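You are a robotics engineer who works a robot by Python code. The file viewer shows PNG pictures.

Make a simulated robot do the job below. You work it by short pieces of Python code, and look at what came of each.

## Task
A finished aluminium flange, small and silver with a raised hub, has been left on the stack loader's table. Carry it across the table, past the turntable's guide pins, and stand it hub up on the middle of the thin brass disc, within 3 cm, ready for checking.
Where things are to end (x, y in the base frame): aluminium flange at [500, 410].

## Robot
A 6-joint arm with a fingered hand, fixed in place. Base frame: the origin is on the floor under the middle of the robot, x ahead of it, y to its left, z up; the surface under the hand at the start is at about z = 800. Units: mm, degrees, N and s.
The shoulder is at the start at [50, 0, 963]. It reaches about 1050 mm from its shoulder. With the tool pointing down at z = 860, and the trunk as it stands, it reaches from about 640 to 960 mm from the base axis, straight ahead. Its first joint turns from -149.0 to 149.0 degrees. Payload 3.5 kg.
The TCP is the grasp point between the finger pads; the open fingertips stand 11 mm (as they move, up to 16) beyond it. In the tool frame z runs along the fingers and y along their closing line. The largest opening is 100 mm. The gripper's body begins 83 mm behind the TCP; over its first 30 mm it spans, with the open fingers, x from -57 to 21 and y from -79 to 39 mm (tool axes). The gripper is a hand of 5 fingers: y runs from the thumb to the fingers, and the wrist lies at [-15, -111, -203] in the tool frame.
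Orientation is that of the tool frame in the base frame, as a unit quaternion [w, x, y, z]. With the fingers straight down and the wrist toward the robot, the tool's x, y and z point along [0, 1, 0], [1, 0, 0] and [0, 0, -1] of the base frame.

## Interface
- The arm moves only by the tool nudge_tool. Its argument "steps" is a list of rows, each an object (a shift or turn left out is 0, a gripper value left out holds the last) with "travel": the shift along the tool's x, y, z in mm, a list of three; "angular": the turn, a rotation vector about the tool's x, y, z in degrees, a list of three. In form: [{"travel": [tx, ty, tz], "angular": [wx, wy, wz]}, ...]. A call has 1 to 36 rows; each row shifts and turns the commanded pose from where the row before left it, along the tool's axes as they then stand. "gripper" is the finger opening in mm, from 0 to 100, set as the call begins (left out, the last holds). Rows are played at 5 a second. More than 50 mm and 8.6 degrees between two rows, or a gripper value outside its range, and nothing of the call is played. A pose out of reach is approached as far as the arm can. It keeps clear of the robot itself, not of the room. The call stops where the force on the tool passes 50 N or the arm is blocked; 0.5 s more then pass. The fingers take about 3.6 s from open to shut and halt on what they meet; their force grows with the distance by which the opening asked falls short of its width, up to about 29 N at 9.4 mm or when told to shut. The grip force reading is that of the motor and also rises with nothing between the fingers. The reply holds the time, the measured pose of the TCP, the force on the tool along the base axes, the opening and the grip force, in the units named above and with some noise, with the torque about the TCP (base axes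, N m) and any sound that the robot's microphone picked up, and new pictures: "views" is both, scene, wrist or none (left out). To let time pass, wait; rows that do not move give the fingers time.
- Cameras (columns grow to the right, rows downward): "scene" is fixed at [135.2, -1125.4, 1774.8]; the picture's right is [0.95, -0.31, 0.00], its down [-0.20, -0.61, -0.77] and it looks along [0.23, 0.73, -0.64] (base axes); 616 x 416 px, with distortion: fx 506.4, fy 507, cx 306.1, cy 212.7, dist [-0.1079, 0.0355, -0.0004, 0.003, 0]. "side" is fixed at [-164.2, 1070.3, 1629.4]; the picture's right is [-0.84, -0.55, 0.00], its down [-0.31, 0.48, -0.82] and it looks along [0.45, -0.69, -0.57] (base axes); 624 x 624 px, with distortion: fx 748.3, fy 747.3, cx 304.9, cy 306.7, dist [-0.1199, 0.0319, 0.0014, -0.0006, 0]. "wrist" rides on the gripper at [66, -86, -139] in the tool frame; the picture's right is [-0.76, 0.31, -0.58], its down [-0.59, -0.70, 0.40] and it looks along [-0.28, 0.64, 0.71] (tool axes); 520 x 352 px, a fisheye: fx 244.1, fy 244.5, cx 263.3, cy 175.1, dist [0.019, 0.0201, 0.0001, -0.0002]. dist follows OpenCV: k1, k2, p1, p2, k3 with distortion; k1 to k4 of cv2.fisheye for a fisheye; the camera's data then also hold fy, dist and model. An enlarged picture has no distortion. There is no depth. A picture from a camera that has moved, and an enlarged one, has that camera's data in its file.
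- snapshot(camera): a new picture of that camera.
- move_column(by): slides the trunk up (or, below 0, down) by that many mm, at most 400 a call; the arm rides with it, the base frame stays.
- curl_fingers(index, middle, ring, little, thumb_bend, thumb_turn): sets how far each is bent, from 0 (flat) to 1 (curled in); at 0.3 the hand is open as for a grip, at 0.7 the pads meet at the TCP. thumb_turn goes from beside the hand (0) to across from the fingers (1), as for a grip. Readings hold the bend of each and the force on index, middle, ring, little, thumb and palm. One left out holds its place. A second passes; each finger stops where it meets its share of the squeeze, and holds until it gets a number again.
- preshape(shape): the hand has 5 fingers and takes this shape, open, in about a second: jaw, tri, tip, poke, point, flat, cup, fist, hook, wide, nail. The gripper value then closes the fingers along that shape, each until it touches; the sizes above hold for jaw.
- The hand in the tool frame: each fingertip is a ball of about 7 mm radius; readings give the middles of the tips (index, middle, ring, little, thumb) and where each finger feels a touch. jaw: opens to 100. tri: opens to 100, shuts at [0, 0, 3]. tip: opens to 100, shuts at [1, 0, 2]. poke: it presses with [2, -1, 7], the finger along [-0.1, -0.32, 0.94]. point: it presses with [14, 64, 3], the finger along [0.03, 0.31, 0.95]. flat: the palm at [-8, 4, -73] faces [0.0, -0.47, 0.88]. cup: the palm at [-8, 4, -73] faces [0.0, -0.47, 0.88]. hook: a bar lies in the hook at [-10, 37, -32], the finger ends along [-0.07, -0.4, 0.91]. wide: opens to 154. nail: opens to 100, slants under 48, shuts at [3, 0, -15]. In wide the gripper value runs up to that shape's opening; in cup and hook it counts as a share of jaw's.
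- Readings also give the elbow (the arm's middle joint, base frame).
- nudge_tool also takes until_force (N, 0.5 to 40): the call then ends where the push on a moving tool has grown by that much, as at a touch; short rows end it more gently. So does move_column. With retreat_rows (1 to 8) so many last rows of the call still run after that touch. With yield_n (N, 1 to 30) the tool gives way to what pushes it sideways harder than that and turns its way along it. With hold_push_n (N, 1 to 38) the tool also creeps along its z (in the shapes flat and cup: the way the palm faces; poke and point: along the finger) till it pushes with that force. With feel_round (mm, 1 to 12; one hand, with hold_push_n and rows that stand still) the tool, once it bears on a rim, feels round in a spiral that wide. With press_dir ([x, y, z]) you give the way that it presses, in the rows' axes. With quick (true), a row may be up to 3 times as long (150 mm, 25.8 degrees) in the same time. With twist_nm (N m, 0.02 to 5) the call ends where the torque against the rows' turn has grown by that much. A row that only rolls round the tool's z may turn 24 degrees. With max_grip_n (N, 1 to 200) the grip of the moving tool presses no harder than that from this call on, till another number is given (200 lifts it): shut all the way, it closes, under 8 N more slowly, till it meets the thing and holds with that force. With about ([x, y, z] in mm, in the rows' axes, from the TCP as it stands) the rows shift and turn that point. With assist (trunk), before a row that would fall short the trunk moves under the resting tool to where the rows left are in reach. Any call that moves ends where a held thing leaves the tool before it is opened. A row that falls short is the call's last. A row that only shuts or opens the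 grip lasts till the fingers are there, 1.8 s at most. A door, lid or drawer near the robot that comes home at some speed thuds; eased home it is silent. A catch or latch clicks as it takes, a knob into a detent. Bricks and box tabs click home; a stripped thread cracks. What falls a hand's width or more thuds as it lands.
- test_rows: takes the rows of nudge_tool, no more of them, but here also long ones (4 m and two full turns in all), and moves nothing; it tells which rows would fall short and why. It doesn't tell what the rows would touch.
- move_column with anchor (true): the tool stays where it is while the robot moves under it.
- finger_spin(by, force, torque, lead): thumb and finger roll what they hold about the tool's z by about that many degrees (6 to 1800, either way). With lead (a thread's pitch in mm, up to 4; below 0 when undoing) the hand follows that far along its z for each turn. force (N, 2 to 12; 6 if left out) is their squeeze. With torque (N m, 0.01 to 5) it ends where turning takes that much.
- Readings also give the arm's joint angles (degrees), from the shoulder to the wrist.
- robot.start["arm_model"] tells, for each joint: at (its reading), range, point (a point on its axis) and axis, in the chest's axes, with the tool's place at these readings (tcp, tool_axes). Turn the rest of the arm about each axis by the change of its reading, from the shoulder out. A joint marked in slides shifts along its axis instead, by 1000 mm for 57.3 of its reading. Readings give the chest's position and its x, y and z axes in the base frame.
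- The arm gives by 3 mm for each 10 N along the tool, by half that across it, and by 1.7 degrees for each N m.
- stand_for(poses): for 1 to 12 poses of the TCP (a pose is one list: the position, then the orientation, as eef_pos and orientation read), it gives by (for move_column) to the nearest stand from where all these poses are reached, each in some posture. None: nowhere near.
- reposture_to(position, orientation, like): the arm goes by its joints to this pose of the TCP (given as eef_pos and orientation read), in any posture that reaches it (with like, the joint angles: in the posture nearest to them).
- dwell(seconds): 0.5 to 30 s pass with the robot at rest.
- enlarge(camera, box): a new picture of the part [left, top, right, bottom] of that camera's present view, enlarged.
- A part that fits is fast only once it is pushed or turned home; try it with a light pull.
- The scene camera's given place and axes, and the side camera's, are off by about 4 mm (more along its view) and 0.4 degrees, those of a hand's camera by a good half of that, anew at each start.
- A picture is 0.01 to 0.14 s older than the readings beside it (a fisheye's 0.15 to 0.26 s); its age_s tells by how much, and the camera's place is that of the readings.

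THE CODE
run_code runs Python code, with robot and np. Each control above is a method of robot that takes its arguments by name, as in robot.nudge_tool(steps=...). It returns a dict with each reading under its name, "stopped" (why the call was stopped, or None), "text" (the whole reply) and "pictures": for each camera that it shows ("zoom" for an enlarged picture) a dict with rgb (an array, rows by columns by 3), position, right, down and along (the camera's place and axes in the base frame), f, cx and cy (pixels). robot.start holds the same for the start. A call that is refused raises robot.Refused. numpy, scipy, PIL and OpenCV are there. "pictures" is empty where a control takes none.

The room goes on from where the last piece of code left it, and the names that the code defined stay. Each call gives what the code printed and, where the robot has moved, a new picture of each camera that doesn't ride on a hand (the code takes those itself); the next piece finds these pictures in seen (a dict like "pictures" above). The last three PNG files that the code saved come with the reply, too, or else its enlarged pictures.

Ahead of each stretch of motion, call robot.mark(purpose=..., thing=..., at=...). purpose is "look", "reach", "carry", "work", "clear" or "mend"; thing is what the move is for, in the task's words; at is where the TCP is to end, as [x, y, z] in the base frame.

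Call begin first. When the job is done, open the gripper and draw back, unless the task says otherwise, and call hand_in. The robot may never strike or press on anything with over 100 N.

Request:
begin()

```text
The code runs in /workdir/runs/start0.
clock: 0.0
eef_pos: [601.4, -434.8, 990.0]
orientation: [0.0, 0.707, 0.707, 0.0]
contact_force: [-0.1, -0.6, -0.1]
torque: [0.02, 0.01, 0.01]
finger_gap: 99.9
grip_force: 0.1
shape: jaw
bend: [0.3, 0.3, 0.3, 0.3, 0.3, 0.98]
finger forces: [0.0, 0.0, 0.1, 0.1, 0.0, 0.0]
fingertips: [[6.7, 54.7, 0.6], [-10.9, 57.9, 4.0], [-28.2, 57.2, 0.4], [-43.4, 53.2, -21.7], [0.1, -57.9, 3.1]]
joint angles: [45.6, 110.1, 0.0, 10.9, 25.7, -83.0, -42.5]
elbow: [424.7, -381.2, 1158.5]
trunk travel left (down, up): [-458.0, 252.0]
chest position: [-0.1, -0.3, 963.0]
chest axes: [[1.0, 0.0, 0.0008], [0.0, 1.0, 0.0003], [-0.0008, -0.0003, 1.0]]
at 0 s; pictures: scene, side
```

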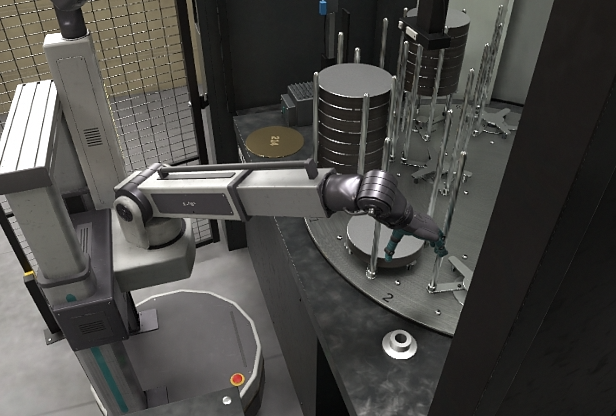

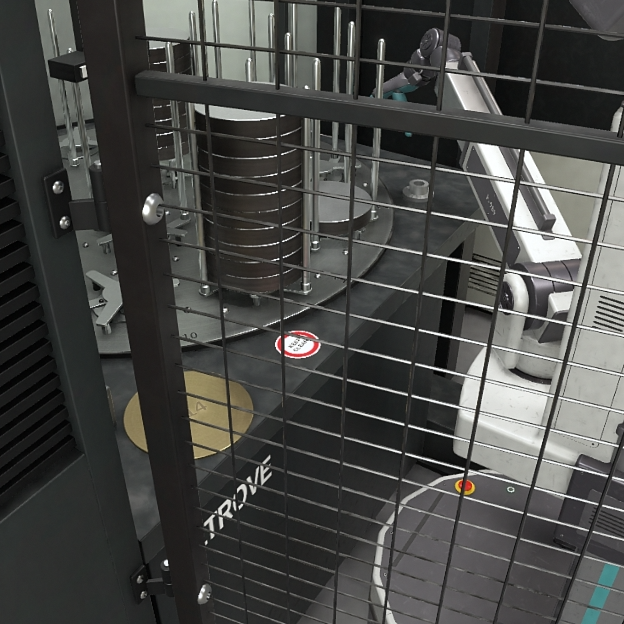

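```python
from PIL import Image
import json
print(robot.start.keys())
print(robot.start["arm_model"])
for k,v in robot.start["pictures"].items(): print(k,{a:b for a,b in v.items() if a!='rgb'})
z1=robot.enlarge(camera="scene",box=[360,310,440,380])
z2=robot.enlarge(camera="side",box=[380,155,455,230])
w=robot.snapshot(camera="wrist")
for n,z in (("a",z1),("b",z2),("c",w)):
    for k,v in z["pictures"].items():
        print(k,{a:b for a,b in v.items() if a!='rgb'},v['rgb'].shape)
        Image.fromarray(v['rgb']).save(n+".png")
```

```text
dict_keys(['stopped', 'text', 'clock', 'eef_pos', 'orientation', 'contact_force', 'torque', 'finger_gap', 'grip_force', 'shape', 'bend', 'finger forces', 'fingertips', 'joint angles', 'elbow', 'trunk travel left (down, up)', 'chest position', 'chest axes', 'pictures', 'arm_model'])
{'at': [45.61, 110.07, 0.0, 10.93, 25.67, -83.03, -42.54], 'range': [[-147.0, 147.0], [38.0, 138.0], [0.0, 0.0], [0.0, 19.0], [-164.0, 164.0], [-115.0, 115.0], [-172.0, 172.0]], 'point': [[50.7, 0.3, -129.7], [50.8, 0.3, 0.3], [287.4, -241.3, 123.7], [426.0, -382.8, 196.0], [426.0, -382.8, 196.0], [491.8, -449.9, 230.2], [530.8, -449.9, 178.3]], 'axis': [[-0.0008, -0.0003, -1.0], [-0.7146, -0.6995, 0.0008], [0.0, 0.0, 0.0], [0.6573, -0.6711, 0.3428], [0.6573, -0.6711, 0.3428], [-0.5404, -0.7369, -0.4062], [0.6011, -0.0003, -0.7992]], 'slides': [False, False, False, True, False, False, False], 'tcp': [602.8, -435.0, 27.2], 'tool_axes': [[0.0001, 1.0, -0.0004], [1.0, -0.0001, -0.0009], [-0.0009, -0.0004, -1.0]]}
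scene {'position': array([  135.2, -1125.4,  1774.8]), 'right': array([ 0.9519, -0.3065,  0.    ]), 'down': array([-0.1974, -0.6129, -0.7651]), 'along': array([ 0.2345,  0.7283, -0.6439]), 'f': 506.4, 'cx': 306.1, 'cy': 212.7, 'fy': 507.0, 'dist': array([-0.1079,  0.0355, -0.0004,  0.003 ,  0.    ]), 'model': 'radial', 'age_s': 0.043}
wrist {'position': array([ 514.2, -367.4, 1129.3]), 'right': array([ 0.3056, -0.7579,  0.5765]), 'down': array([-0.703 , -0.5878, -0.4004]), 'along': array([ 0.6423, -0.2829, -0.7124]), 'f': 244.1, 'cx': 263.3, 'cy': 175.1, 'fy': 244.5, 'dist': array([ 0.019 ,  0.0201,  0.0001, -0.0002]), 'model': 'fisheye', 'age_s': 0.202}
side {'position': array([-164.2, 1070.3, 1629.4]), 'right': array([-0.8353, -0.5497,  0.    ]), 'down': array([-0.3133,  0.4761, -0.8217]), 'along': array([ 0.4517, -0.6864, -0.5699]), 'f': 748.3, 'cx': 304.9, 'cy': 306.7, 'fy': 747.3, 'dist': array([-0.1199,  0.0319,  0.0014, -0.0006,  0.    ]), 'model': 'radial', 'age_s': 0.019}
zoom {'position': array([  135.2, -1125.4,  1774.8]), 'right': array([ 0.9519, -0.3065,  0.    ]), 'down': array([-0.1974, -0.6129, -0.7651]), 'along': array([ 0.2345,  0.7283, -0.6439]), 'f': 2914.4, 'cx': -239.1, 'cy': -561.9, 'age_s': 0.043} (417, 616, 3)
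zoom {'position': array([-164.2, 1070.3, 1629.4]), 'right': array([-0.8353, -0.5497,  0.    ]), 'down': array([-0.3133,  0.4761, -0.8217]), 'along': array([ 0.4517, -0.6864, -0.5699]), 'f': 6104.9, 'cx': -614.3, 'cy': 1252.8, 'age_s': 0.019} (624, 624, 3)
wrist {'position': array([ 514.2, -367.4, 1129.3]), 'right': array([ 0.3056, -0.7579,  0.5765]), 'down': array([-0.703 , -0.5878, -0.4004]), 'along': array([ 0.6423, -0.2829, -0.7124]), 'f': 244.1, 'cx': 263.3, 'cy': 175.1, 'fy': 244.5, 'dist': array([ 0.019 ,  0.0201,  0.0001, -0.0002]), 'model': 'fisheye', 'age_s': 0.202} (352, 520, 3)
at 0 s; pictures: a.png, b.png, c.png
```

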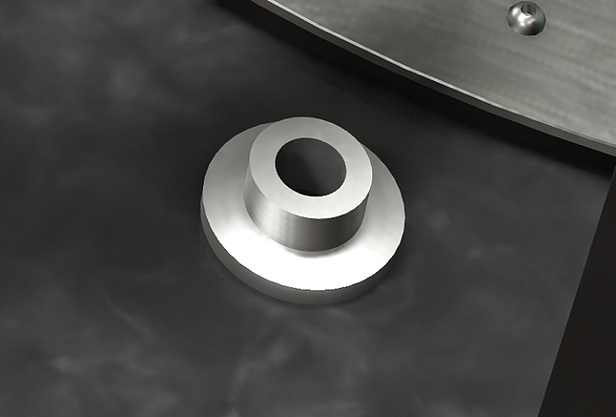

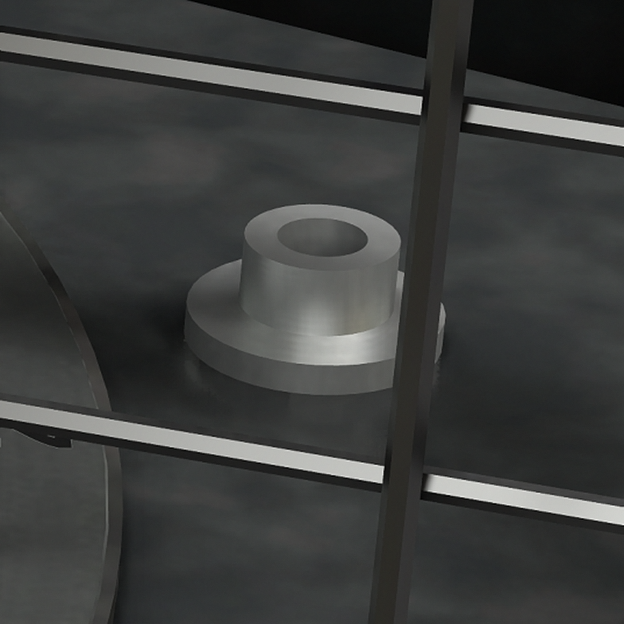

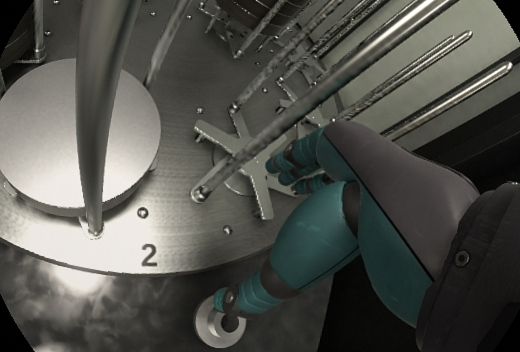

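```python
import cv2
from scipy.spatial.transform import Rotation as R
np.set_printoptions(precision=1,suppress=True)
def ray(c,u,v):
    K=np.array([[c['f'],0,c['cx']],[0,c.get('fy',c['f']),c['cy']],[0,0,1.]])
    p=np.array([[[u,v]]],float)
    if c.get('model')=='fisheye': x,y=cv2.fisheye.undistortPoints(p,K,np.array(c['dist']))[0,0]
    elif 'dist' in c: x,y=cv2.undistortPoints(p,K,np.array(c['dist']))[0,0]
    else: x,y=(u-c['cx'])/c['f'],(v-c['cy'])/c['f']
    d=x*c['right']+y*c['down']+c['along']
    return np.array(c['position']),d/np.linalg.norm(d)
def proj(c,P):
    P=np.atleast_2d(P)-c['position']
    Q=np.stack([P@c['right'],P@c['down'],P@c['along']],1)
    K=np.array([[c['f'],0,c['cx']],[0,c.get('fy',c['f']),c['cy']],[0,0,1.]])
    if c.get('model')=='fisheye': return cv2.fisheye.projectPoints(Q[None],np.zeros(3),np.zeros(3),K,np.array(c['dist']))[0][0]
    return cv2.projectPoints(Q,np.zeros(3),np.zeros(3),K,np.array(c.get('dist',np.zeros(5))))[0][:,0]
def tri(*rs):
    A=np.zeros((3,3));b=np.zeros(3)
    for o,d in rs:
        M=np.eye(3)-np.outer(d,d);A+=M;b+=M@o
    P=np.linalg.solve(A,b)
    return P,[np.linalg.norm(np.cross(P-o,d)) for o,d in rs]
def onz(c,u,v,z):
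    o,d=ray(c,u,v);return o+d*(z-o[2])/d[2]
A=z1['pictures']['zoom'];B=z2['pictures']['zoom'];W0=w['pictures']['wrist']
SC=robot.start['pictures']['scene'];SD=robot.start['pictures']['side']
P,e=tri(ray(A,310.5,167.5),ray(B,322.5,237));print(P,e)
for c,pts in((A,[(249,167),(372,170)]),(B,[(244,235),(401,240)])):
    print(np.linalg.norm(onz(c,*pts[0],P[2])-onz(c,*pts[1],P[2])))
def zoom(cam,box,name):
    z=robot.enlarge(camera=cam,box=box)['pictures']['zoom'];Image.fromarray(z['rgb']).save(name+'.png');return z
C=zoom('scene',[230,30,480,200],'a')
D=zoom('side',[110,320,290,500],'b')
E=zoom('side',[170,0,490,320],'c')
```

```text
[ 549.1 -533.   814.3] [np.float64(4.987804856835381), np.float64(4.987804856835447)]
48.329108285521784
48.066259655129926
at 0 s; pictures: a.png, b.png, c.png
```

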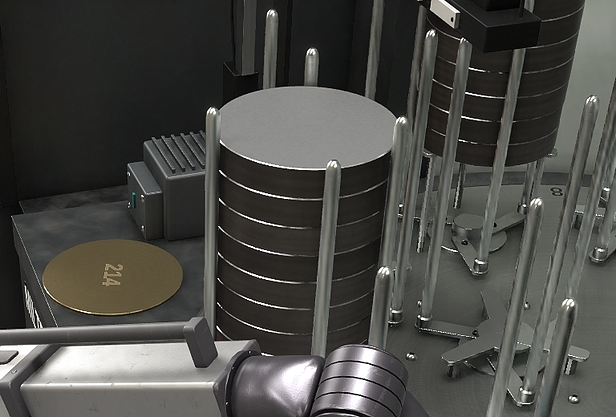

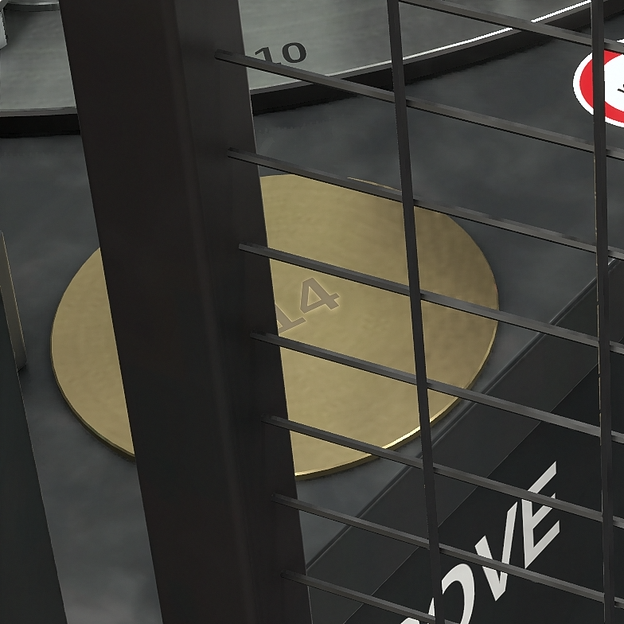

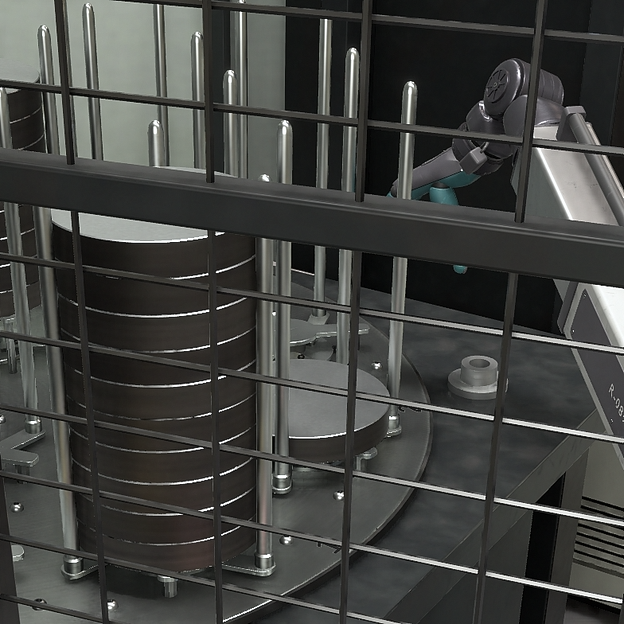

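```python
F=zoom('scene',[290,130,530,350],'a')
G=zoom('wrist',[170,270,290,352],'b')
Image.fromarray(SC['rgb']).resize((1232,832),Image.LANCZOS).save('c.png')
print({a:b for a,b in G.items() if a!='rgb'})
```

```text
{'position': array([ 514.2, -367.4, 1129.3]), 'right': array([ 0.3, -0.8,  0.6]), 'down': array([-0.7, -0.6, -0.4]), 'along': array([ 0.6, -0.3, -0.7]), 'f': 847.3, 'cx': 408.6, 'cy': -300.4, 'age_s': 0.202}
at 0 s; pictures: a.png, b.png, c.png
```

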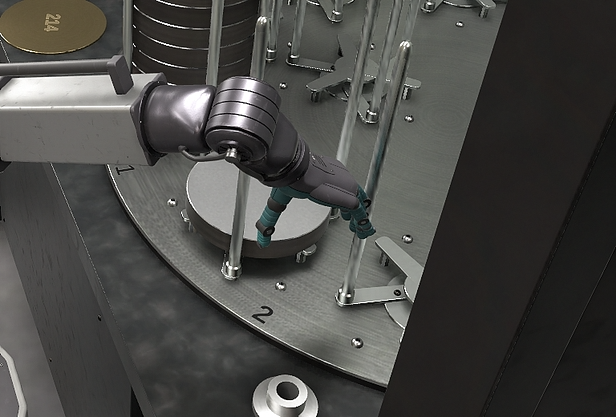

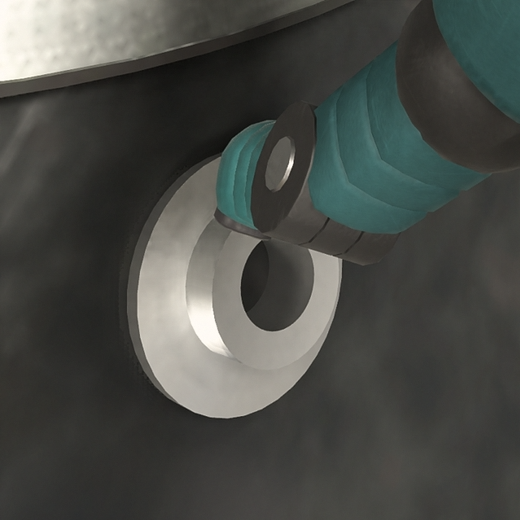

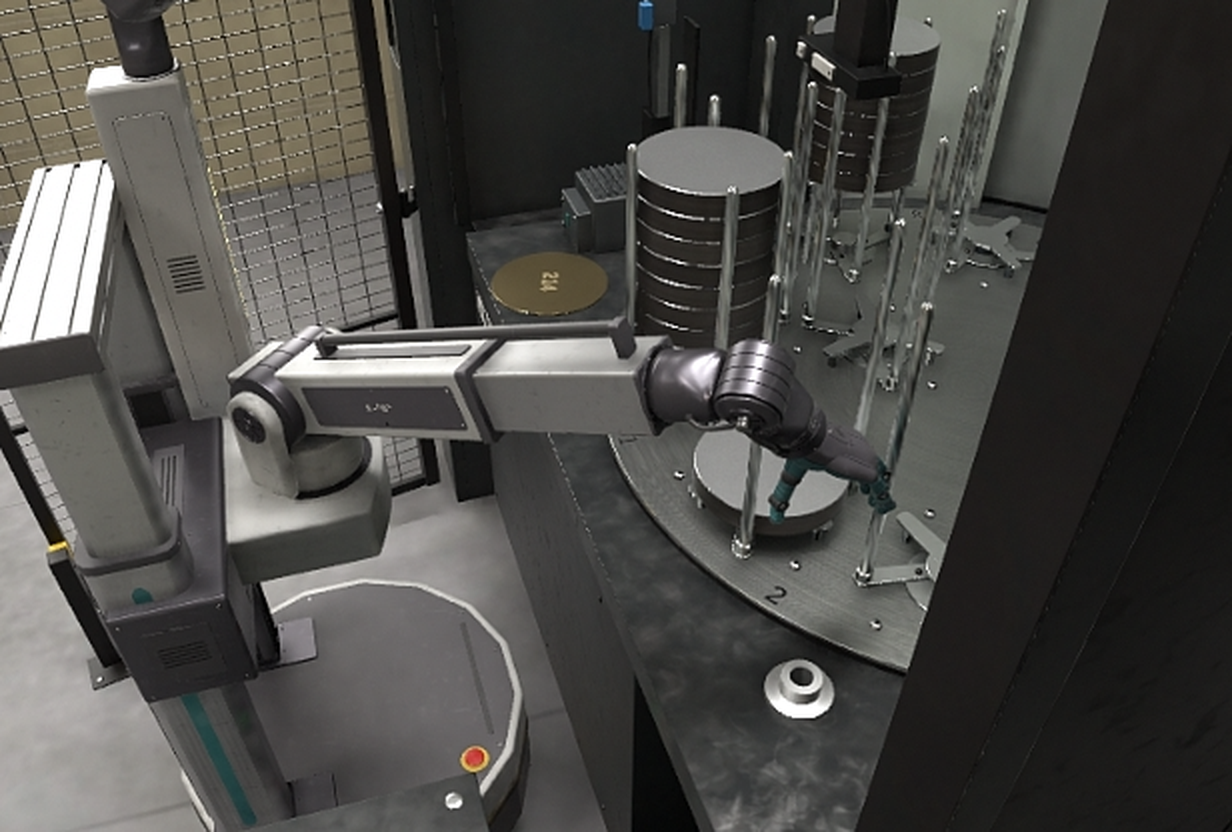

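```python
rw=ray(G,277,281)
print('hub',tri(ray(A,310.5,167.5),ray(B,322.5,237),rw))
print(tri(ray(A,310.5,167.5),rw),tri(ray(B,322.5,237),rw))
for z in (780,790,800,805,810):
    print(z,'disc',onz(C,112.5,276.5,z),onz(D,276,322,z))
for z in (815,825,835,840):
    print(z,'hub',onz(A,310.5,167.5,z),onz(B,322.5,237,z),onz(G,277,281,z))
# pins
for n,a,b in (('p2 top',(F,262,18),(E,411,82)),('p3 top',(F,405,42),(E,353,49)),('p2 base',(F,231,270),(E,393,428)),
              ('s1',(C,212,108),(E,264,175)),('s2',(C,333,161),(E,285,121)),('s3',(C,402,118),(E,156,121)),('s3',(C,402,118),(E,230,71)),('p2b',(C,537,199),(E,230,71))):
    print(n,tri(ray(*a),ray(*b)))
print(tri(ray(F,231,270),ray(W0,96,232)),tri(ray(F,346,297),ray(W0,200,194)))
```

```text
hub (array([ 548.3, -533.2,  814.6]), [np.float64(5.539572325154346), np.float64(4.4830956977014775), np.float64(1.2711743973104004)])
(array([ 549.6, -532.9,  818.2]), [np.float64(3.020972989801617), np.float64(3.020972989801863)]) (array([ 546.8, -536.3,  810.3]), [np.float64(0.8564946880753955), np.float64(0.8564946880753918)])
780 disc [511.9 421.6 780. ] [498.5 413.8 780. ]
790 disc [508.1 406.1 790. ] [490.7 421.5 790. ]
800 disc [504.3 390.5 800. ] [482.9 429.3 800. ]
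805 disc [502.4 382.8 805. ] [479.  433.1 805. ]
810 disc [500.5 375.  810. ] [475.1 437.  810. ]
815 hub [ 554.1 -531.3  815. ] [ 542.1 -527.7  815. ] [ 547.  -533.4  815. ]
825 hub [ 549.7 -537.5  825. ] [ 533.4 -508.1  825. ] [ 546.  -528.1  825. ]
835 hub [ 545.4 -543.7  835. ] [ 524.7 -488.5  835. ] [ 544.9 -522.8  835. ]
840 hub [ 543.2 -546.8  840. ] [ 520.4 -478.6  840. ] [ 544.4 -520.2  840. ]
p2 top (array([ 566.2, -327.1, 1220.5]), [np.float64(3.1782428501166775), np.float64(3.1782428501168165)])
p3 top (array([ 691.3, -417.8, 1220. ]), [np.float64(3.338838626546108), np.float64(3.33883862654601)])
p2 base (array([ 564.7, -322.1,  807.2]), [np.float64(6.821250022679704), np.float64(6.821250022679798)])
s1 (array([ 528.1,   19.3, 1221.4]), [np.float64(3.5515527888808514), np.float64(3.5515527888806013)])
s2 (array([ 602.2, -131.5, 1221.1]), [np.float64(3.723918994853491), np.float64(3.723918994853317)])
s3 (array([ 709.9,  -62.8, 1220.5]), [np.float64(3.3678546697424587), np.float64(3.3678546697420915)])
s3 (array([ 670.2, -135.9, 1258.5]), [np.float64(3.320440323374518), np.float64(3.320440323374468)])
p2b (array([ 754.9, -258.6, 1220.3]), [np.float64(3.1799476469586456), np.float64(3.179947646958606)])
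(array([ 564.1, -326.7,  818.4]), [np.float64(2.9901356367860217), np.float64(2.9901356367860337)]) (array([ 697.7, -413.5,  808.1]), [np.float64(2.1842160021715826), np.float64(2.1842160021715946)])
at 0 s; pictures: none, as the robot has not moved
```

```python
zt=780
print('table front edge scene',[onz(SC,u/2,v/2,zt) for u,v in ((467,233),(483,320),(560,460),(637,675),(712,830))])
print('table front edge side',[onz(SD,u,v,zt) for u,v in ((145,545),(290,395),(470,222))])
print('left wall foot',[onz(SC,u/2,v/2,zt) for u,v in ((470,222),(560,208))])
print('box',[onz(C,u,v,zt) for u,v in ((168,241),(203,237),(145,240))])
print('right wall foot wrist',[onz(W0,u,v,zt) for u,v in ((333,280),(328,310),(320,345))])
print('right wall foot side',[onz(E,u,v,zt) for u,v in ((365,289),(450,309),(550,334))])
# flange model fit on scene zoom & side zoom
def circ(c,r,z,n=90):
    t=np.linspace(0,2*np.pi,n);return np.stack([c[0]+r*np.cos(t),c[1]+r*np.sin(t),0*t+z],1)
ims=[]
for cam,uv in ((A,(310.5,167.5)),(B,(322.5,237)),(G,(277,281))):
    c=onz(cam,*uv,814);im=cam['rgb'].copy()
    for r,z in ((24,814),(14,814),(24,790),(40,790),(40,780)):
        for p in proj(cam,circ(c,r,z)): cv2.circle(im,(int(round(p[0])),int(round(p[1]))),1,(255,0,0),-1)
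    ims.append(im[:417] if cam is A else im[50:467])
Image.fromarray(np.hstack(ims)).save('a.png')
Image.fromarray((255*(W0['rgb']/255.)**0.5).astype(np.uint8)).resize((1040,704),Image.LANCZOS).save('b.png')
Image.fromarray((255*(SD['rgb']/255.)**0.6).astype(np.uint8)).resize((1248,1248),Image.LANCZOS).save('c.png')
```

```text
table front edge scene [array([404.3, 652.7, 780. ]), array([370., 341., 780.]), array([400.4, -51.7, 780. ]), array([ 384.5, -446.4,  780. ]), array([ 395. , -657.8,  780. ])]
table front edge side [array([375.8, 650.9, 780. ]), array([384.9, 282. , 780. ]), array([ 374.3, -470.1,  780. ])]
left wall foot [array([419. , 695.1, 780. ]), array([607.8, 694.6, 780. ])]
box [array([623.8, 496.6, 780. ]), array([680.9, 491.4, 780. ]), array([589.7, 510.9, 780. ])]
right wall foot wrist [array([ 712.3, -752.5,  780. ]), array([ 644.6, -755.7,  780. ]), array([ 569.8, -755.8,  780. ])]
right wall foot side [array([ 836.3, -737.6,  780. ]), array([ 692. , -740.9,  780. ]), array([ 530.5, -739.8,  780. ])]
at 0 s; pictures: a.png, b.png, c.png
```

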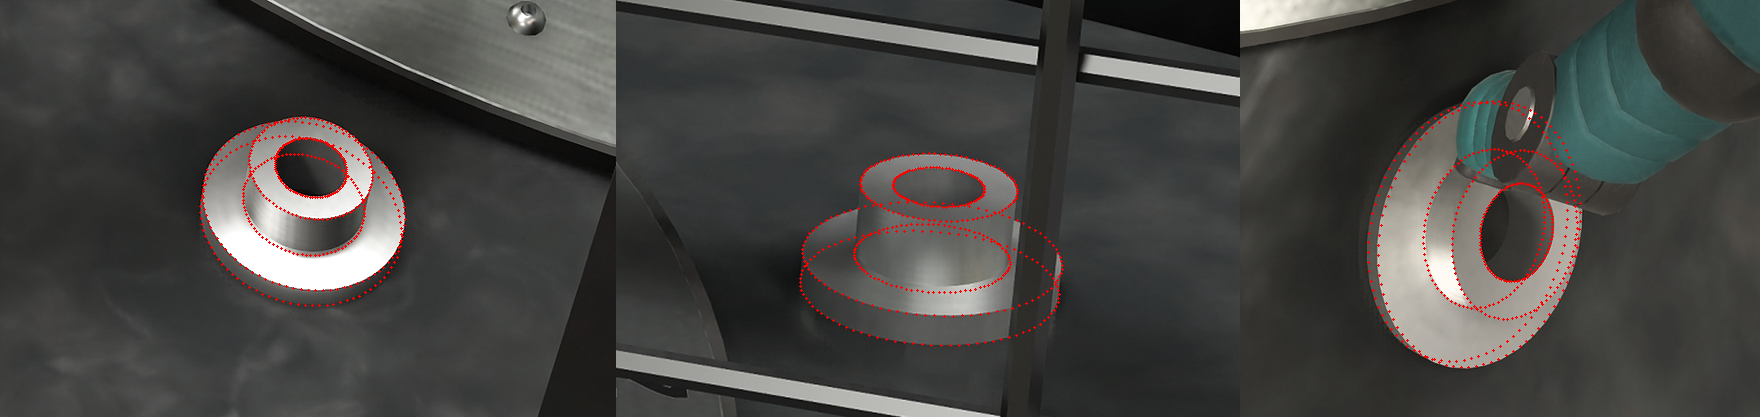

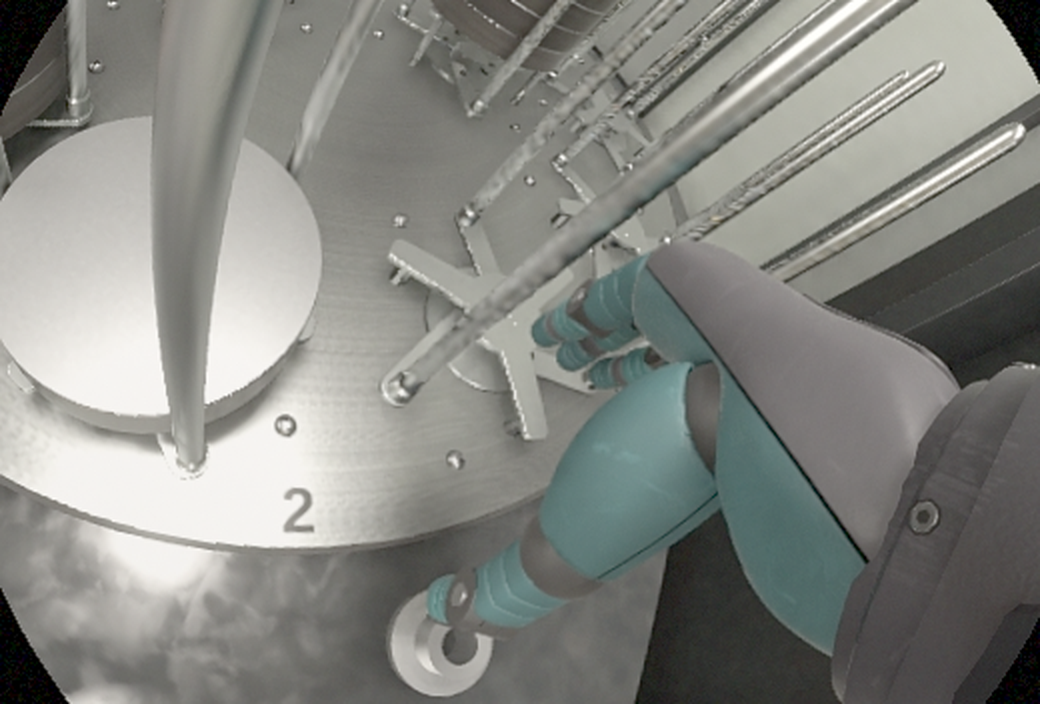

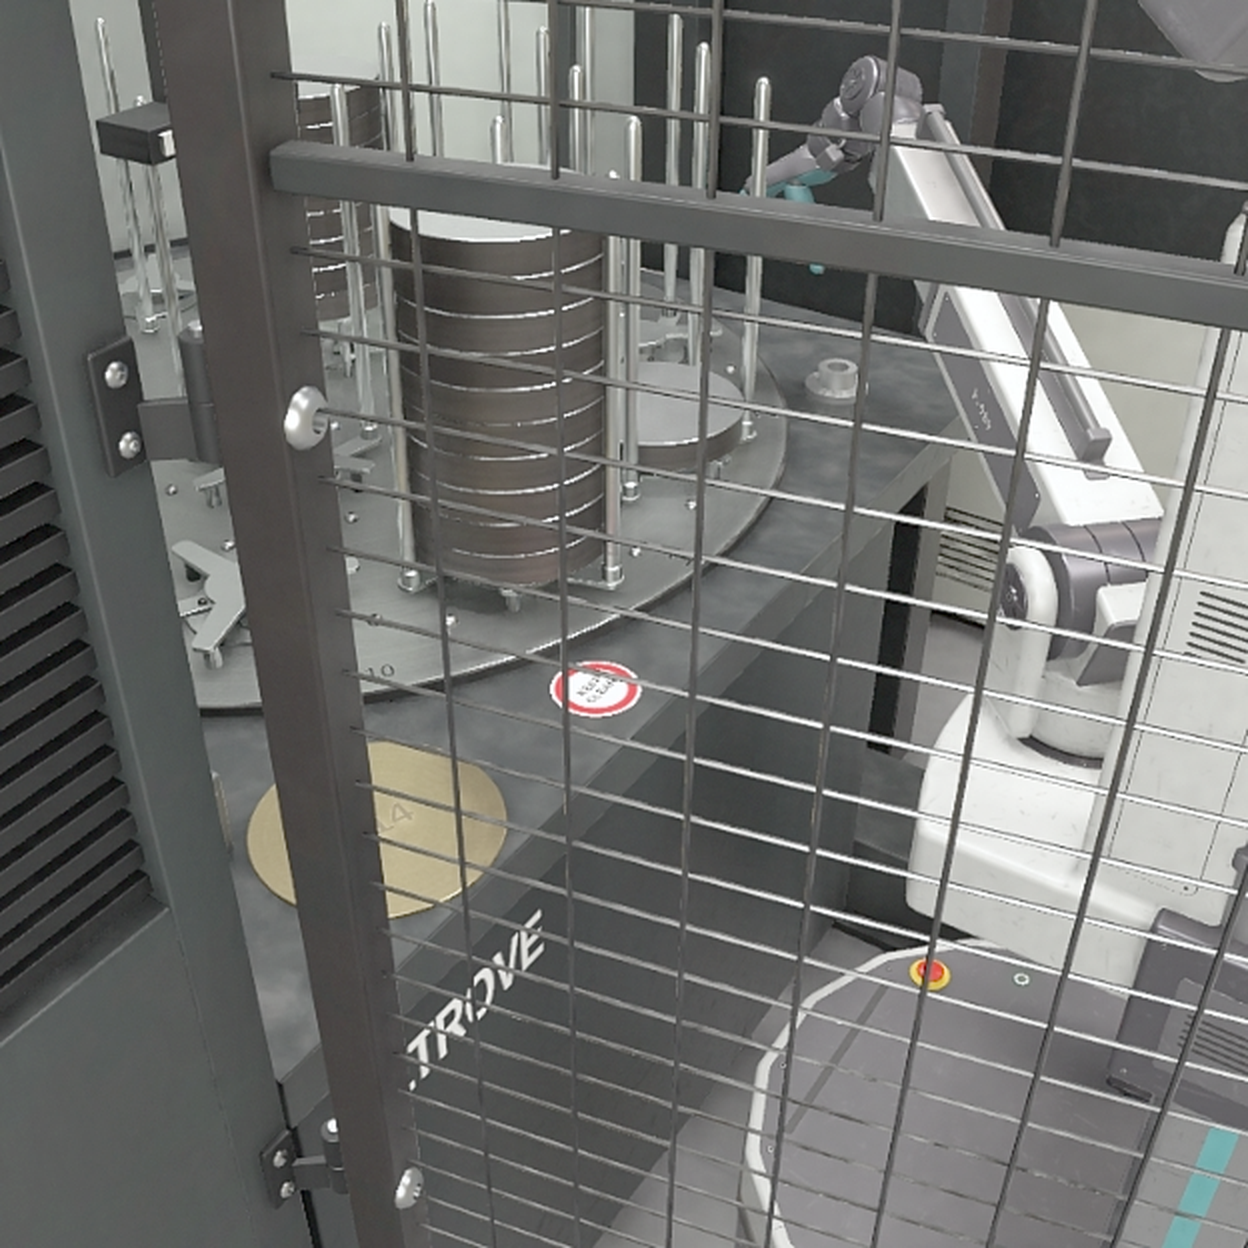

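```python
from scipy.optimize import least_squares, minimize
AM=robot.start['arm_model'];q0=np.array(AM['at']);CH=np.array(robot.start['chest position']);CA=np.array(robot.start['chest axes']).T
def fk(q,ch=CH):
    Rm=np.eye(3);t=np.zeros(3);pts=[]
    for i in range(7):
        a=np.array(AM['axis'][i]);p=np.array(AM['point'][i]);d=q[i]-q0[i]
        if AM['slides'][i]: t=t+Rm@a*d*1000/57.3
        elif np.linalg.norm(a)>0:
            r=R.from_rotvec(a/np.linalg.norm(a)*np.radians(d)).as_matrix()
            t=t+Rm@(p-r@p);Rm=Rm@r
        pts.append(CA@(Rm@p+t)+ch)
    return CA@(Rm@np.array(AM['tcp'])+t)+ch, CA@Rm@np.array(AM['tool_axes']).T, np.array(pts)
def ik(P,M,qi,ch=CH):
    idx=[0,1,3,4,5,6]
    def f(x):
        q=np.zeros(7);q[idx]=x;p,m,_=fk(q,ch)
        return np.r_[p-P,200*R.from_matrix(m@M.T).as_rotvec()]
    s=least_squares(f,np.array(qi)[idx]);q=np.zeros(7);q[idx]=s.x;return q
print(fk(q0))
# more pins
for n,a,b in (('a',(C,272,10),(SD,168,43)),('b',(C,312,49),(SD,168,43)),('b',(C,312,49),(E,43,26)),('c',(C,432,30),(E,43,26)),('c',(C,465,39),(E,87,4)),('head',(SC,412,33),(SD,84,70))):
    print(n,tri(ray(*a),ray(*b)))
for uv in ((272,10),(312,49),(432,30),(465,39),(591,97),(537,199),(568,300),(384,268),(333,161),(212,108),(402,118)): print(uv,onz(C,*uv,1221))
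def seg(a,b,r,n=4): return [list(np.array(a)+(np.array(b)-np.array(a))*s)+[r] for s in np.linspace(0,1,n)]
def hand(open_rl=True,held=True,gap=48):
    S=[];y=gap/2+7
    for x,yy,z in ((6,y,6),(-11,y,8),(-28,58 if open_rl else 18,2),(-44,54 if open_rl else 9,-18)):
        mid=(x,(yy+62)/2-6,z-40);kn=(x*1.1+3,25,-82)
        S+=seg((x,yy,z),mid,10)+seg(mid,kn,12)
    S+=seg((0,-y,6),(3,-58,-50),12)+seg((3,-58,-50),(0,-50,-105),20)
    for x in (-38,-18,2): S+=seg((x,15,-92),(x*.6-6,-55,-130),22)
    S+=seg((-15,-65,-140),(-15,-111,-203),42)+[[-15,-111,-203,62],[66,-86,-139,25]]
    if held: S+=[[34*np.cos(t)-2,34*np.sin(t),25,7] for t in np.linspace(0,6.28,16)]
    return np.array(S,float)
PINS=[(528,19),(602,-131),(566,-327),(693,-416),(710,-63),(755,-259)]+[tuple(onz(C,*uv,1221)[:2]) for uv in ((272,10),(312,49),(432,30))]
def clear(P,M,H,pts=None):
    X=H[:,:3]@M.T+P;r=H[:,3]
    if pts is not None:
        a=np.array(seg(pts[1],pts[3],85,8)+seg(pts[3],pts[5],55,3));X=np.vstack([X,a[:,:3]]);r=np.r_[r,a[:,3]]
    best=1e9
    for (x,y),rr,top in [(p,9,1223) for p in PINS]+[((643,31),108,1205)]:
        dh=np.hypot(X[:,0]-x,X[:,1]-y)-rr;dz=X[:,2]-top
        d=np.where(dz>0,np.hypot(np.maximum(dh,0),dz),dh)-r
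        best=min(best,d.min())
    return best
print('start',clear(*fk(q0)[:2],hand(True,False,100)))
for op in (True,False):
  H=hand(op)
  for sg in (1,-1):
    for T in (0.5,10,20,30):
        best=None
        for j4 in np.arange(10,90,2.5)*sg:
            for j6 in np.arange(-170,171,2.5):
                if j6*sg>0: continue
                q=np.array([0,136,0,0.4,j4,-111,j6]);p,m,pts=fk(q)
                tilt=np.degrees(np.arccos(min(1,-m[2,2])))
                if tilt>T+1.5: continue
                X=H[:,:3]@m.T+p;dh=469-np.hypot(X[:,0]-50,X[:,1]);dz=X[:,2]-1223
                c=(np.where(dz>0,np.hypot(np.maximum(dh,0),dz),dh)-H[:,3]).min()
                if best is None or c>best[0]: best=(c,q,p,tilt,np.degrees(np.arctan2(m[1,1],m[0,1])))
        print(op,sg,T,best)
```

```text
(array([ 602.7, -435.3,  990.6]), array([[ 0.,  1., -0.],
       [ 1., -0., -0.],
       [-0., -0., -1.]]), array([[  50.7,    0. ,  833.3],
       [  50.7,   -0. ,  963.3],
       [ 287.2, -241.6, 1086.9],
       [ 425.7, -383.2, 1159.2],
       [ 425.7, -383.2, 1159.2],
       [ 491.5, -450.3, 1193.5],
       [ 530.6, -450.3, 1141.6]]))
a (array([ 668.9,  178.4, 1283.4]), [np.float64(27.861773995443812), np.float64(27.861773995444093)])
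b (array([ 706.2,  132.5, 1259.5]), [np.float64(37.29307378781125), np.float64(37.293073787811046)])
b (array([ 687.4,   80.7, 1293.5]), [np.float64(48.99870149628834), np.float64(48.99870149628883)])
c (array([ 776.9,    5.3, 1298.2]), [np.float64(14.772165463786328), np.float64(14.772165463786484)])
c (array([ 777.9,  -59.9, 1309.4]), [np.float64(11.272019761671093), np.float64(11.272019761671126)])
head (array([ 889.2,  186.7, 1230.3]), [np.float64(2.317287779589469), np.float64(2.317287779589857)])
(272, 10) [ 694.2  271.  1221. ]
(312, 49) [ 694.5  141.5 1221. ]
(432, 30) [ 853.6  151.3 1221. ]
(465, 39) [ 878.  114. 1221.]
(591, 97) [ 930.9  -73.2 1221. ]
(537, 199) [ 758.8 -255.2 1221. ]
(568, 300) [ 694.6 -414.9 1221. ]
(384, 268) [ 570.7 -322.6 1221. ]
(333, 161) [ 607.1 -125.6 1221. ]
(212, 108) [ 532.6   26.  1221. ]
(402, 118) [ 714.1  -58.  1221. ]
start 16.883300330289984
True 1 0.5 (np.float64(-7.063644201497084), array([   0. ,  136. ,    0. ,    0.4,   35. , -111. ,  -42.5]), array([ 433. ,  106.1, 1112.2]), np.float64(1.5526408711290995), np.float64(62.29735197872051))
True 1 10 (np.float64(5.292844076267954), array([   0. ,  136. ,    0. ,    0.4,   50. , -111. ,  -52.5]), array([ 414.3,  143.8, 1133.5]), np.float64(11.397445896103605), np.float64(80.8348033387493))
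True 1 20 (np.float64(24.2268759699096), array([   0. ,  136. ,    0. ,    0.4,   65. , -111. ,  -55. ]), array([ 385.5,  175.7, 1162.4]), np.float64(21.465782581766575), np.float64(93.58423237437876))
True 1 30 (np.float64(53.075168492482916), array([   0. ,  136. ,    0. ,    0.4,   80. , -111. ,  -52.5]), array([ 348.8,  196.2, 1196.8]), np.float64(31.49836789214726), np.float64(102.91269706234752))
True -1 0.5 (np.float64(6.560657169905824), array([   0. ,  136. ,    0. ,    0.4,  -35. , -111. ,   42.5]), array([ 459.5,  -92.3, 1112.9]), np.float64(1.5391294367801074), np.float64(-62.297598534617144))
True -1 10 (np.float64(18.32096789697698), array([   0. ,  136. ,    0. ,    0.4,  -50. , -111. ,   40. ]), array([ 436.1, -138.4, 1133.6]), np.float64(11.345824564398582), np.float64(-70.69284727403507))
True -1 20 (np.float64(31.947782783993468), array([   0. ,  136. ,    0. ,    0.4,  -62.5, -111. ,   35. ]), array([ 408.7, -169.3, 1156.4]), np.float64(21.239828185264372), np.float64(-74.95729351152414))
True -1 30 (np.float64(44.933738774320204), array([   0. ,  136. ,    0. ,    0.4,  -80. , -111. ,   45. ]), array([ 373.9, -200.1, 1197.4]), np.float64(31.31945275936556), np.float64(-95.91684210433685))
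False 1 0.5 (np.float64(8.790348857936578), array([   0. ,  136. ,    0. ,    0.4,   35. , -111. ,  -42.5]), array([ 433. ,  106.1, 1112.2]), np.float64(1.5526408711290995), np.float64(62.29735197872051))
False 1 10 (np.float64(22.578700266427916), array([   0. ,  136. ,    0. ,    0.4,   50. , -111. ,  -52.5]), array([ 414.3,  143.8, 1133.5]), np.float64(11.397445896103605), np.float64(80.8348033387493))
False 1 20 (np.float64(41.62155209500992), array([   0. ,  136. ,    0. ,    0.4,   65. , -111. ,  -55. ]), array([ 385.5,  175.7, 1162.4]), np.float64(21.465782581766575), np.float64(93.58423237437876))
False 1 30 (np.float64(65.89858526932657), array([   0. ,  136. ,    0. ,    0.4,   80. , -111. ,  -42.5]), array([ 342.9,  196.4, 1199.3]), np.float64(31.48373020474026), np.float64(93.59037951152852))
False -1 0.5 (np.float64(6.560657169905824), array([   0. ,  136. ,    0. ,    0.4,  -35. , -111. ,   42.5]), array([ 459.5,  -92.3, 1112.9]), np.float64(1.5391294367801074), np.float64(-62.297598534617144))
False -1 10 (np.float64(18.32096789697698), array([   0. ,  136. ,    0. ,    0.4,  -50. , -111. ,   40. ]), array([ 436.1, -138.4, 1133.6]), np.float64(11.345824564398582), np.float64(-70.69284727403507))
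False -1 20 (np.float64(31.947782783993468), array([   0. ,  136. ,    0. ,    0.4,  -62.5, -111. ,   35. ]), array([ 408.7, -169.3, 1156.4]), np.float64(21.239828185264372), np.float64(-74.95729351152414))
False -1 30 (np.float64(44.933738774320204), array([   0. ,  136. ,    0. ,    0.4,  -80. , -111. ,   45. ]), array([ 373.9, -200.1, 1197.4]), np.float64(31.31945275936556), np.float64(-95.91684210433685))
at 0 s; pictures: none, as the robot has not moved
```

```python
M0=np.array([[0,1,0],[1,0,0],[0,0,-1.]]).T
def bez(ctrl,n=400):
    from math import comb
    c=np.array(ctrl,float);k=len(c)-1;t=np.linspace(0,1,n)[:,None]
    return sum(comb(k,i)*t**i*(1-t)**(k-i)*c[i] for i in range(k+1))
def resample(path,wts):
    s=np.r_[0,np.cumsum(np.linalg.norm(np.diff(path,axis=0),axis=1))]
    u=np.r_[0,np.cumsum(wts)]/np.sum(wts)*s[-1]
    return np.stack([np.interp(u,s,path[:,i]) for i in range(3)],1)
def rows(pts): return [{"travel":[float(x) for x in M0.T@d]} for d in np.diff(pts,axis=0)]
p0=np.array(robot.start['eef_pos'])
pts=resample(bez([p0,[565,-490,985],[548,-532,950],[548,-532,872]]),[1,2,3,3,3,3,2,1])
print(pts,[round(clear(p,M0,hand(True,False,100))) for p in pts])
print(robot.test_rows(steps=rows(np.vstack([pts,[548,-532,808]])))['text'])
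robot.mark(purpose="reach",thing="aluminium flange",at=[548,-532,810])
r=robot.preshape(shape="tri");print(r['text'])
r=robot.nudge_tool(steps=rows(pts),gripper=80,views="wrist");print(r['text'])
W1=robot.snapshot(camera='wrist')['pictures']['wrist']
Image.fromarray(W1['rgb']).resize((1040,704),Image.LANCZOS).save('a.png')
u,v=proj(W1,[548,-533,805])[0];print(u,v)
G1=zoom('wrist',[int(u-65),int(v-60),int(u+65),int(min(352,v+60))],'b')
```

```text
[[ 601.4 -434.8  990. ]
 [ 595.9 -443.2  989. ]
 [ 585.4 -460.1  985.2]
 [ 571.3 -484.7  974.4]
 [ 560.1 -506.   956.2]
 [ 552.7 -521.4  931.1]
 [ 549.  -529.6  902.2]
 [ 548.1 -531.8  882.1]
 [ 548.  -532.   872. ]] [18, 26, 44, 71, 94, 111, 119, 122, 122]
every row is in reach
fingertips at the last pose, as now bent (base frame): [[604.0, -526.0, 808.0], [606.0, -543.0, 804.0], [606.0, -560.0, 808.0], [602.0, -575.0, 829.0], [491.0, -532.0, 805.0]]
clock: 0.9
eef_pos: [601.8, -434.5, 990.1]
orientation: [0.0, 0.707, 0.707, 0.001]
contact_force: [-0.5, 0.9, -0.8]
torque: [-0.04, 0.0, -0.01]
finger_gap: 99.8
grip_force: 0.1
shape: tri
bend: [0.31, 0.3, 0.9, 0.92, 0.29, 0.98]
finger forces: [0.0, 0.0, 0.0, 0.0, 0.0, 0.0]
fingertips: [[9.1, 54.9, -0.1], [-8.9, 57.3, 4.4], [-24.7, -15.0, -34.6], [-34.5, -14.2, -42.8], [0.1, -57.9, 3.1]]
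joint angles: [45.6, 110.1, 0.0, 10.9, 25.7, -83.0, -42.5]
elbow: [424.7, -381.2, 1158.5]
trunk travel left (down, up): [-458.0, 252.0]
chest position: [-0.1, -0.3, 963.0]
chest axes: [[1.0, 0.0, 0.0008], [0.0, 1.0, 0.0003], [-0.0008, -0.0003, 1.0]]
clock: 3.5
eef_pos: [548.2, -529.5, 871.7]
orientation: [0.0, 0.707, 0.707, 0.001]
contact_force: [-0.2, -0.2, -0.2]
torque: [-0.01, -0.01, 0.03]
finger_gap: 76.1
grip_force: 0.1
shape: tri
bend: [0.4, 0.38, 0.94, 0.95, 0.37, 0.98]
finger forces: [0.1, 0.1, 0.0, 0.0, 0.0, 0.1]
fingertips: [[9.3, 47.5, 2.2], [-9.1, 48.1, 4.3], [-23.7, -16.4, -40.9], [-34.7, -15.5, -47.8], [0.3, -47.9, 2.8]]
joint angles: [54.6, 99.5, 0.0, 11.4, 30.2, -77.7, -55.3]
elbow: [380.3, -465.7, 1059.5]
joints allow a turn about the tool's z of: [160.0, -10.0]
trunk travel left (down, up): [-458.0, 252.0]
chest position: [-0.2, -0.5, 963.0]
chest axes: [[1.0, 0.0, 0.001], [0.0, 1.0, 0.0005], [-0.001, -0.0005, 1.0]]
220.0471530604794 242.71548112635
at 4 s; pictures: scene, side, a.png, b.png
```

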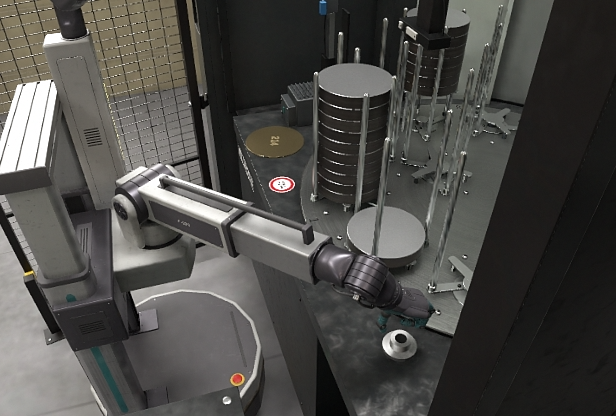

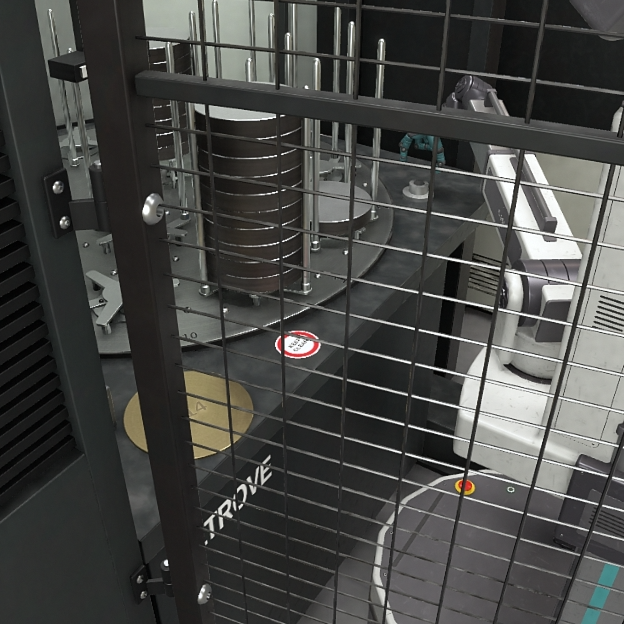

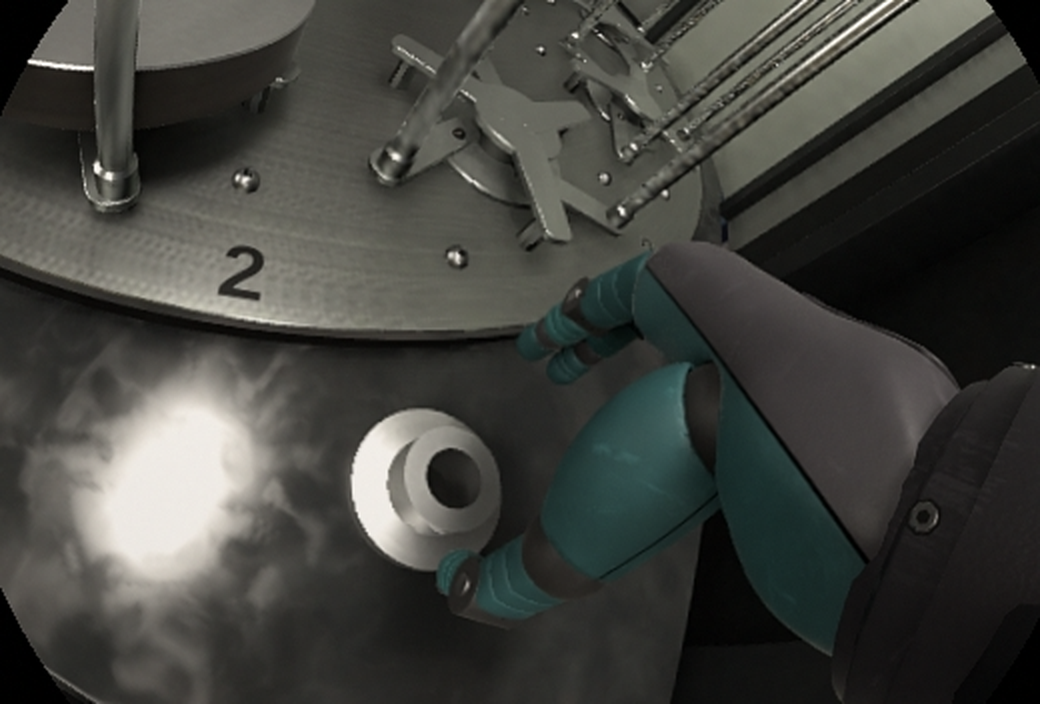

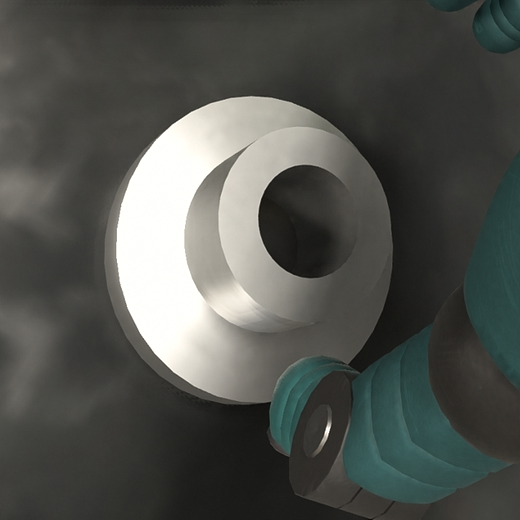

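```python
r1=ray(G1,308.5,221)
print(tri(r1,rw),tri(r1,rw,ray(A,310.5,167.5),ray(B,322.5,237)))
# size-based depth
def fitc(cam,uv,z):
    X=np.array([onz(cam,u,v,z)[:2] for u,v in uv]);s=np.linalg.lstsq(np.c_[2*X,np.ones(len(X))],(X**2).sum(1),rcond=None)[0];return s[:2],2*np.sqrt(s[2]+s[0]**2+s[1]**2)
for z in (785,790,795): print(z,fitc(G1,[(253,96),(116,250),(393,240),(160,365),(160,135),(235,402),(365,345)],z))
for z in (810,814,818): print(z,onz(G1,308.5,221,z))
s=robot.snapshot(camera='scene');print(s['text'])
tips=np.array(r['fingertips'])@M0.T+np.array(r['eef_pos'])
ims=[]
for cam,box in (('scene',[350,285,460,365]),('side',[380,130,460,210]),('wrist',[190,140,330,310])):
    c=zoom(cam,box,'t');im=c['rgb'].copy()
    for p in proj(c,np.vstack([tips,[548,-533,814]])): cv2.circle(im,(int(round(p[0])),int(round(p[1]))),2,(255,0,0),-1)
    ims.append(c);Image.fromarray(im).save(cam+'.png')
```

```text
(array([ 546.8, -531.2,  821.2]), [np.float64(1.0504987826675727), np.float64(1.0504987826676557)]) (array([ 548.7, -533.5,  814.9]), [np.float64(1.586094084856204), np.float64(1.66091572367053), np.float64(5.07339857572647), np.float64(4.98521822170335)])
785 (array([ 552.6, -536.3]), np.float64(84.8056403093556))
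790 (array([ 550.6, -534.7]), np.float64(82.93767466376018))
795 (array([ 548.6, -533.1]), np.float64(81.06970901817697))
810 [ 552.5 -536.2  810. ]
814 [ 550.7 -534.8  814. ]
818 [ 548.9 -533.3  818. ]
taken
at 4 s; pictures: side.png, t.png, wrist.png
```

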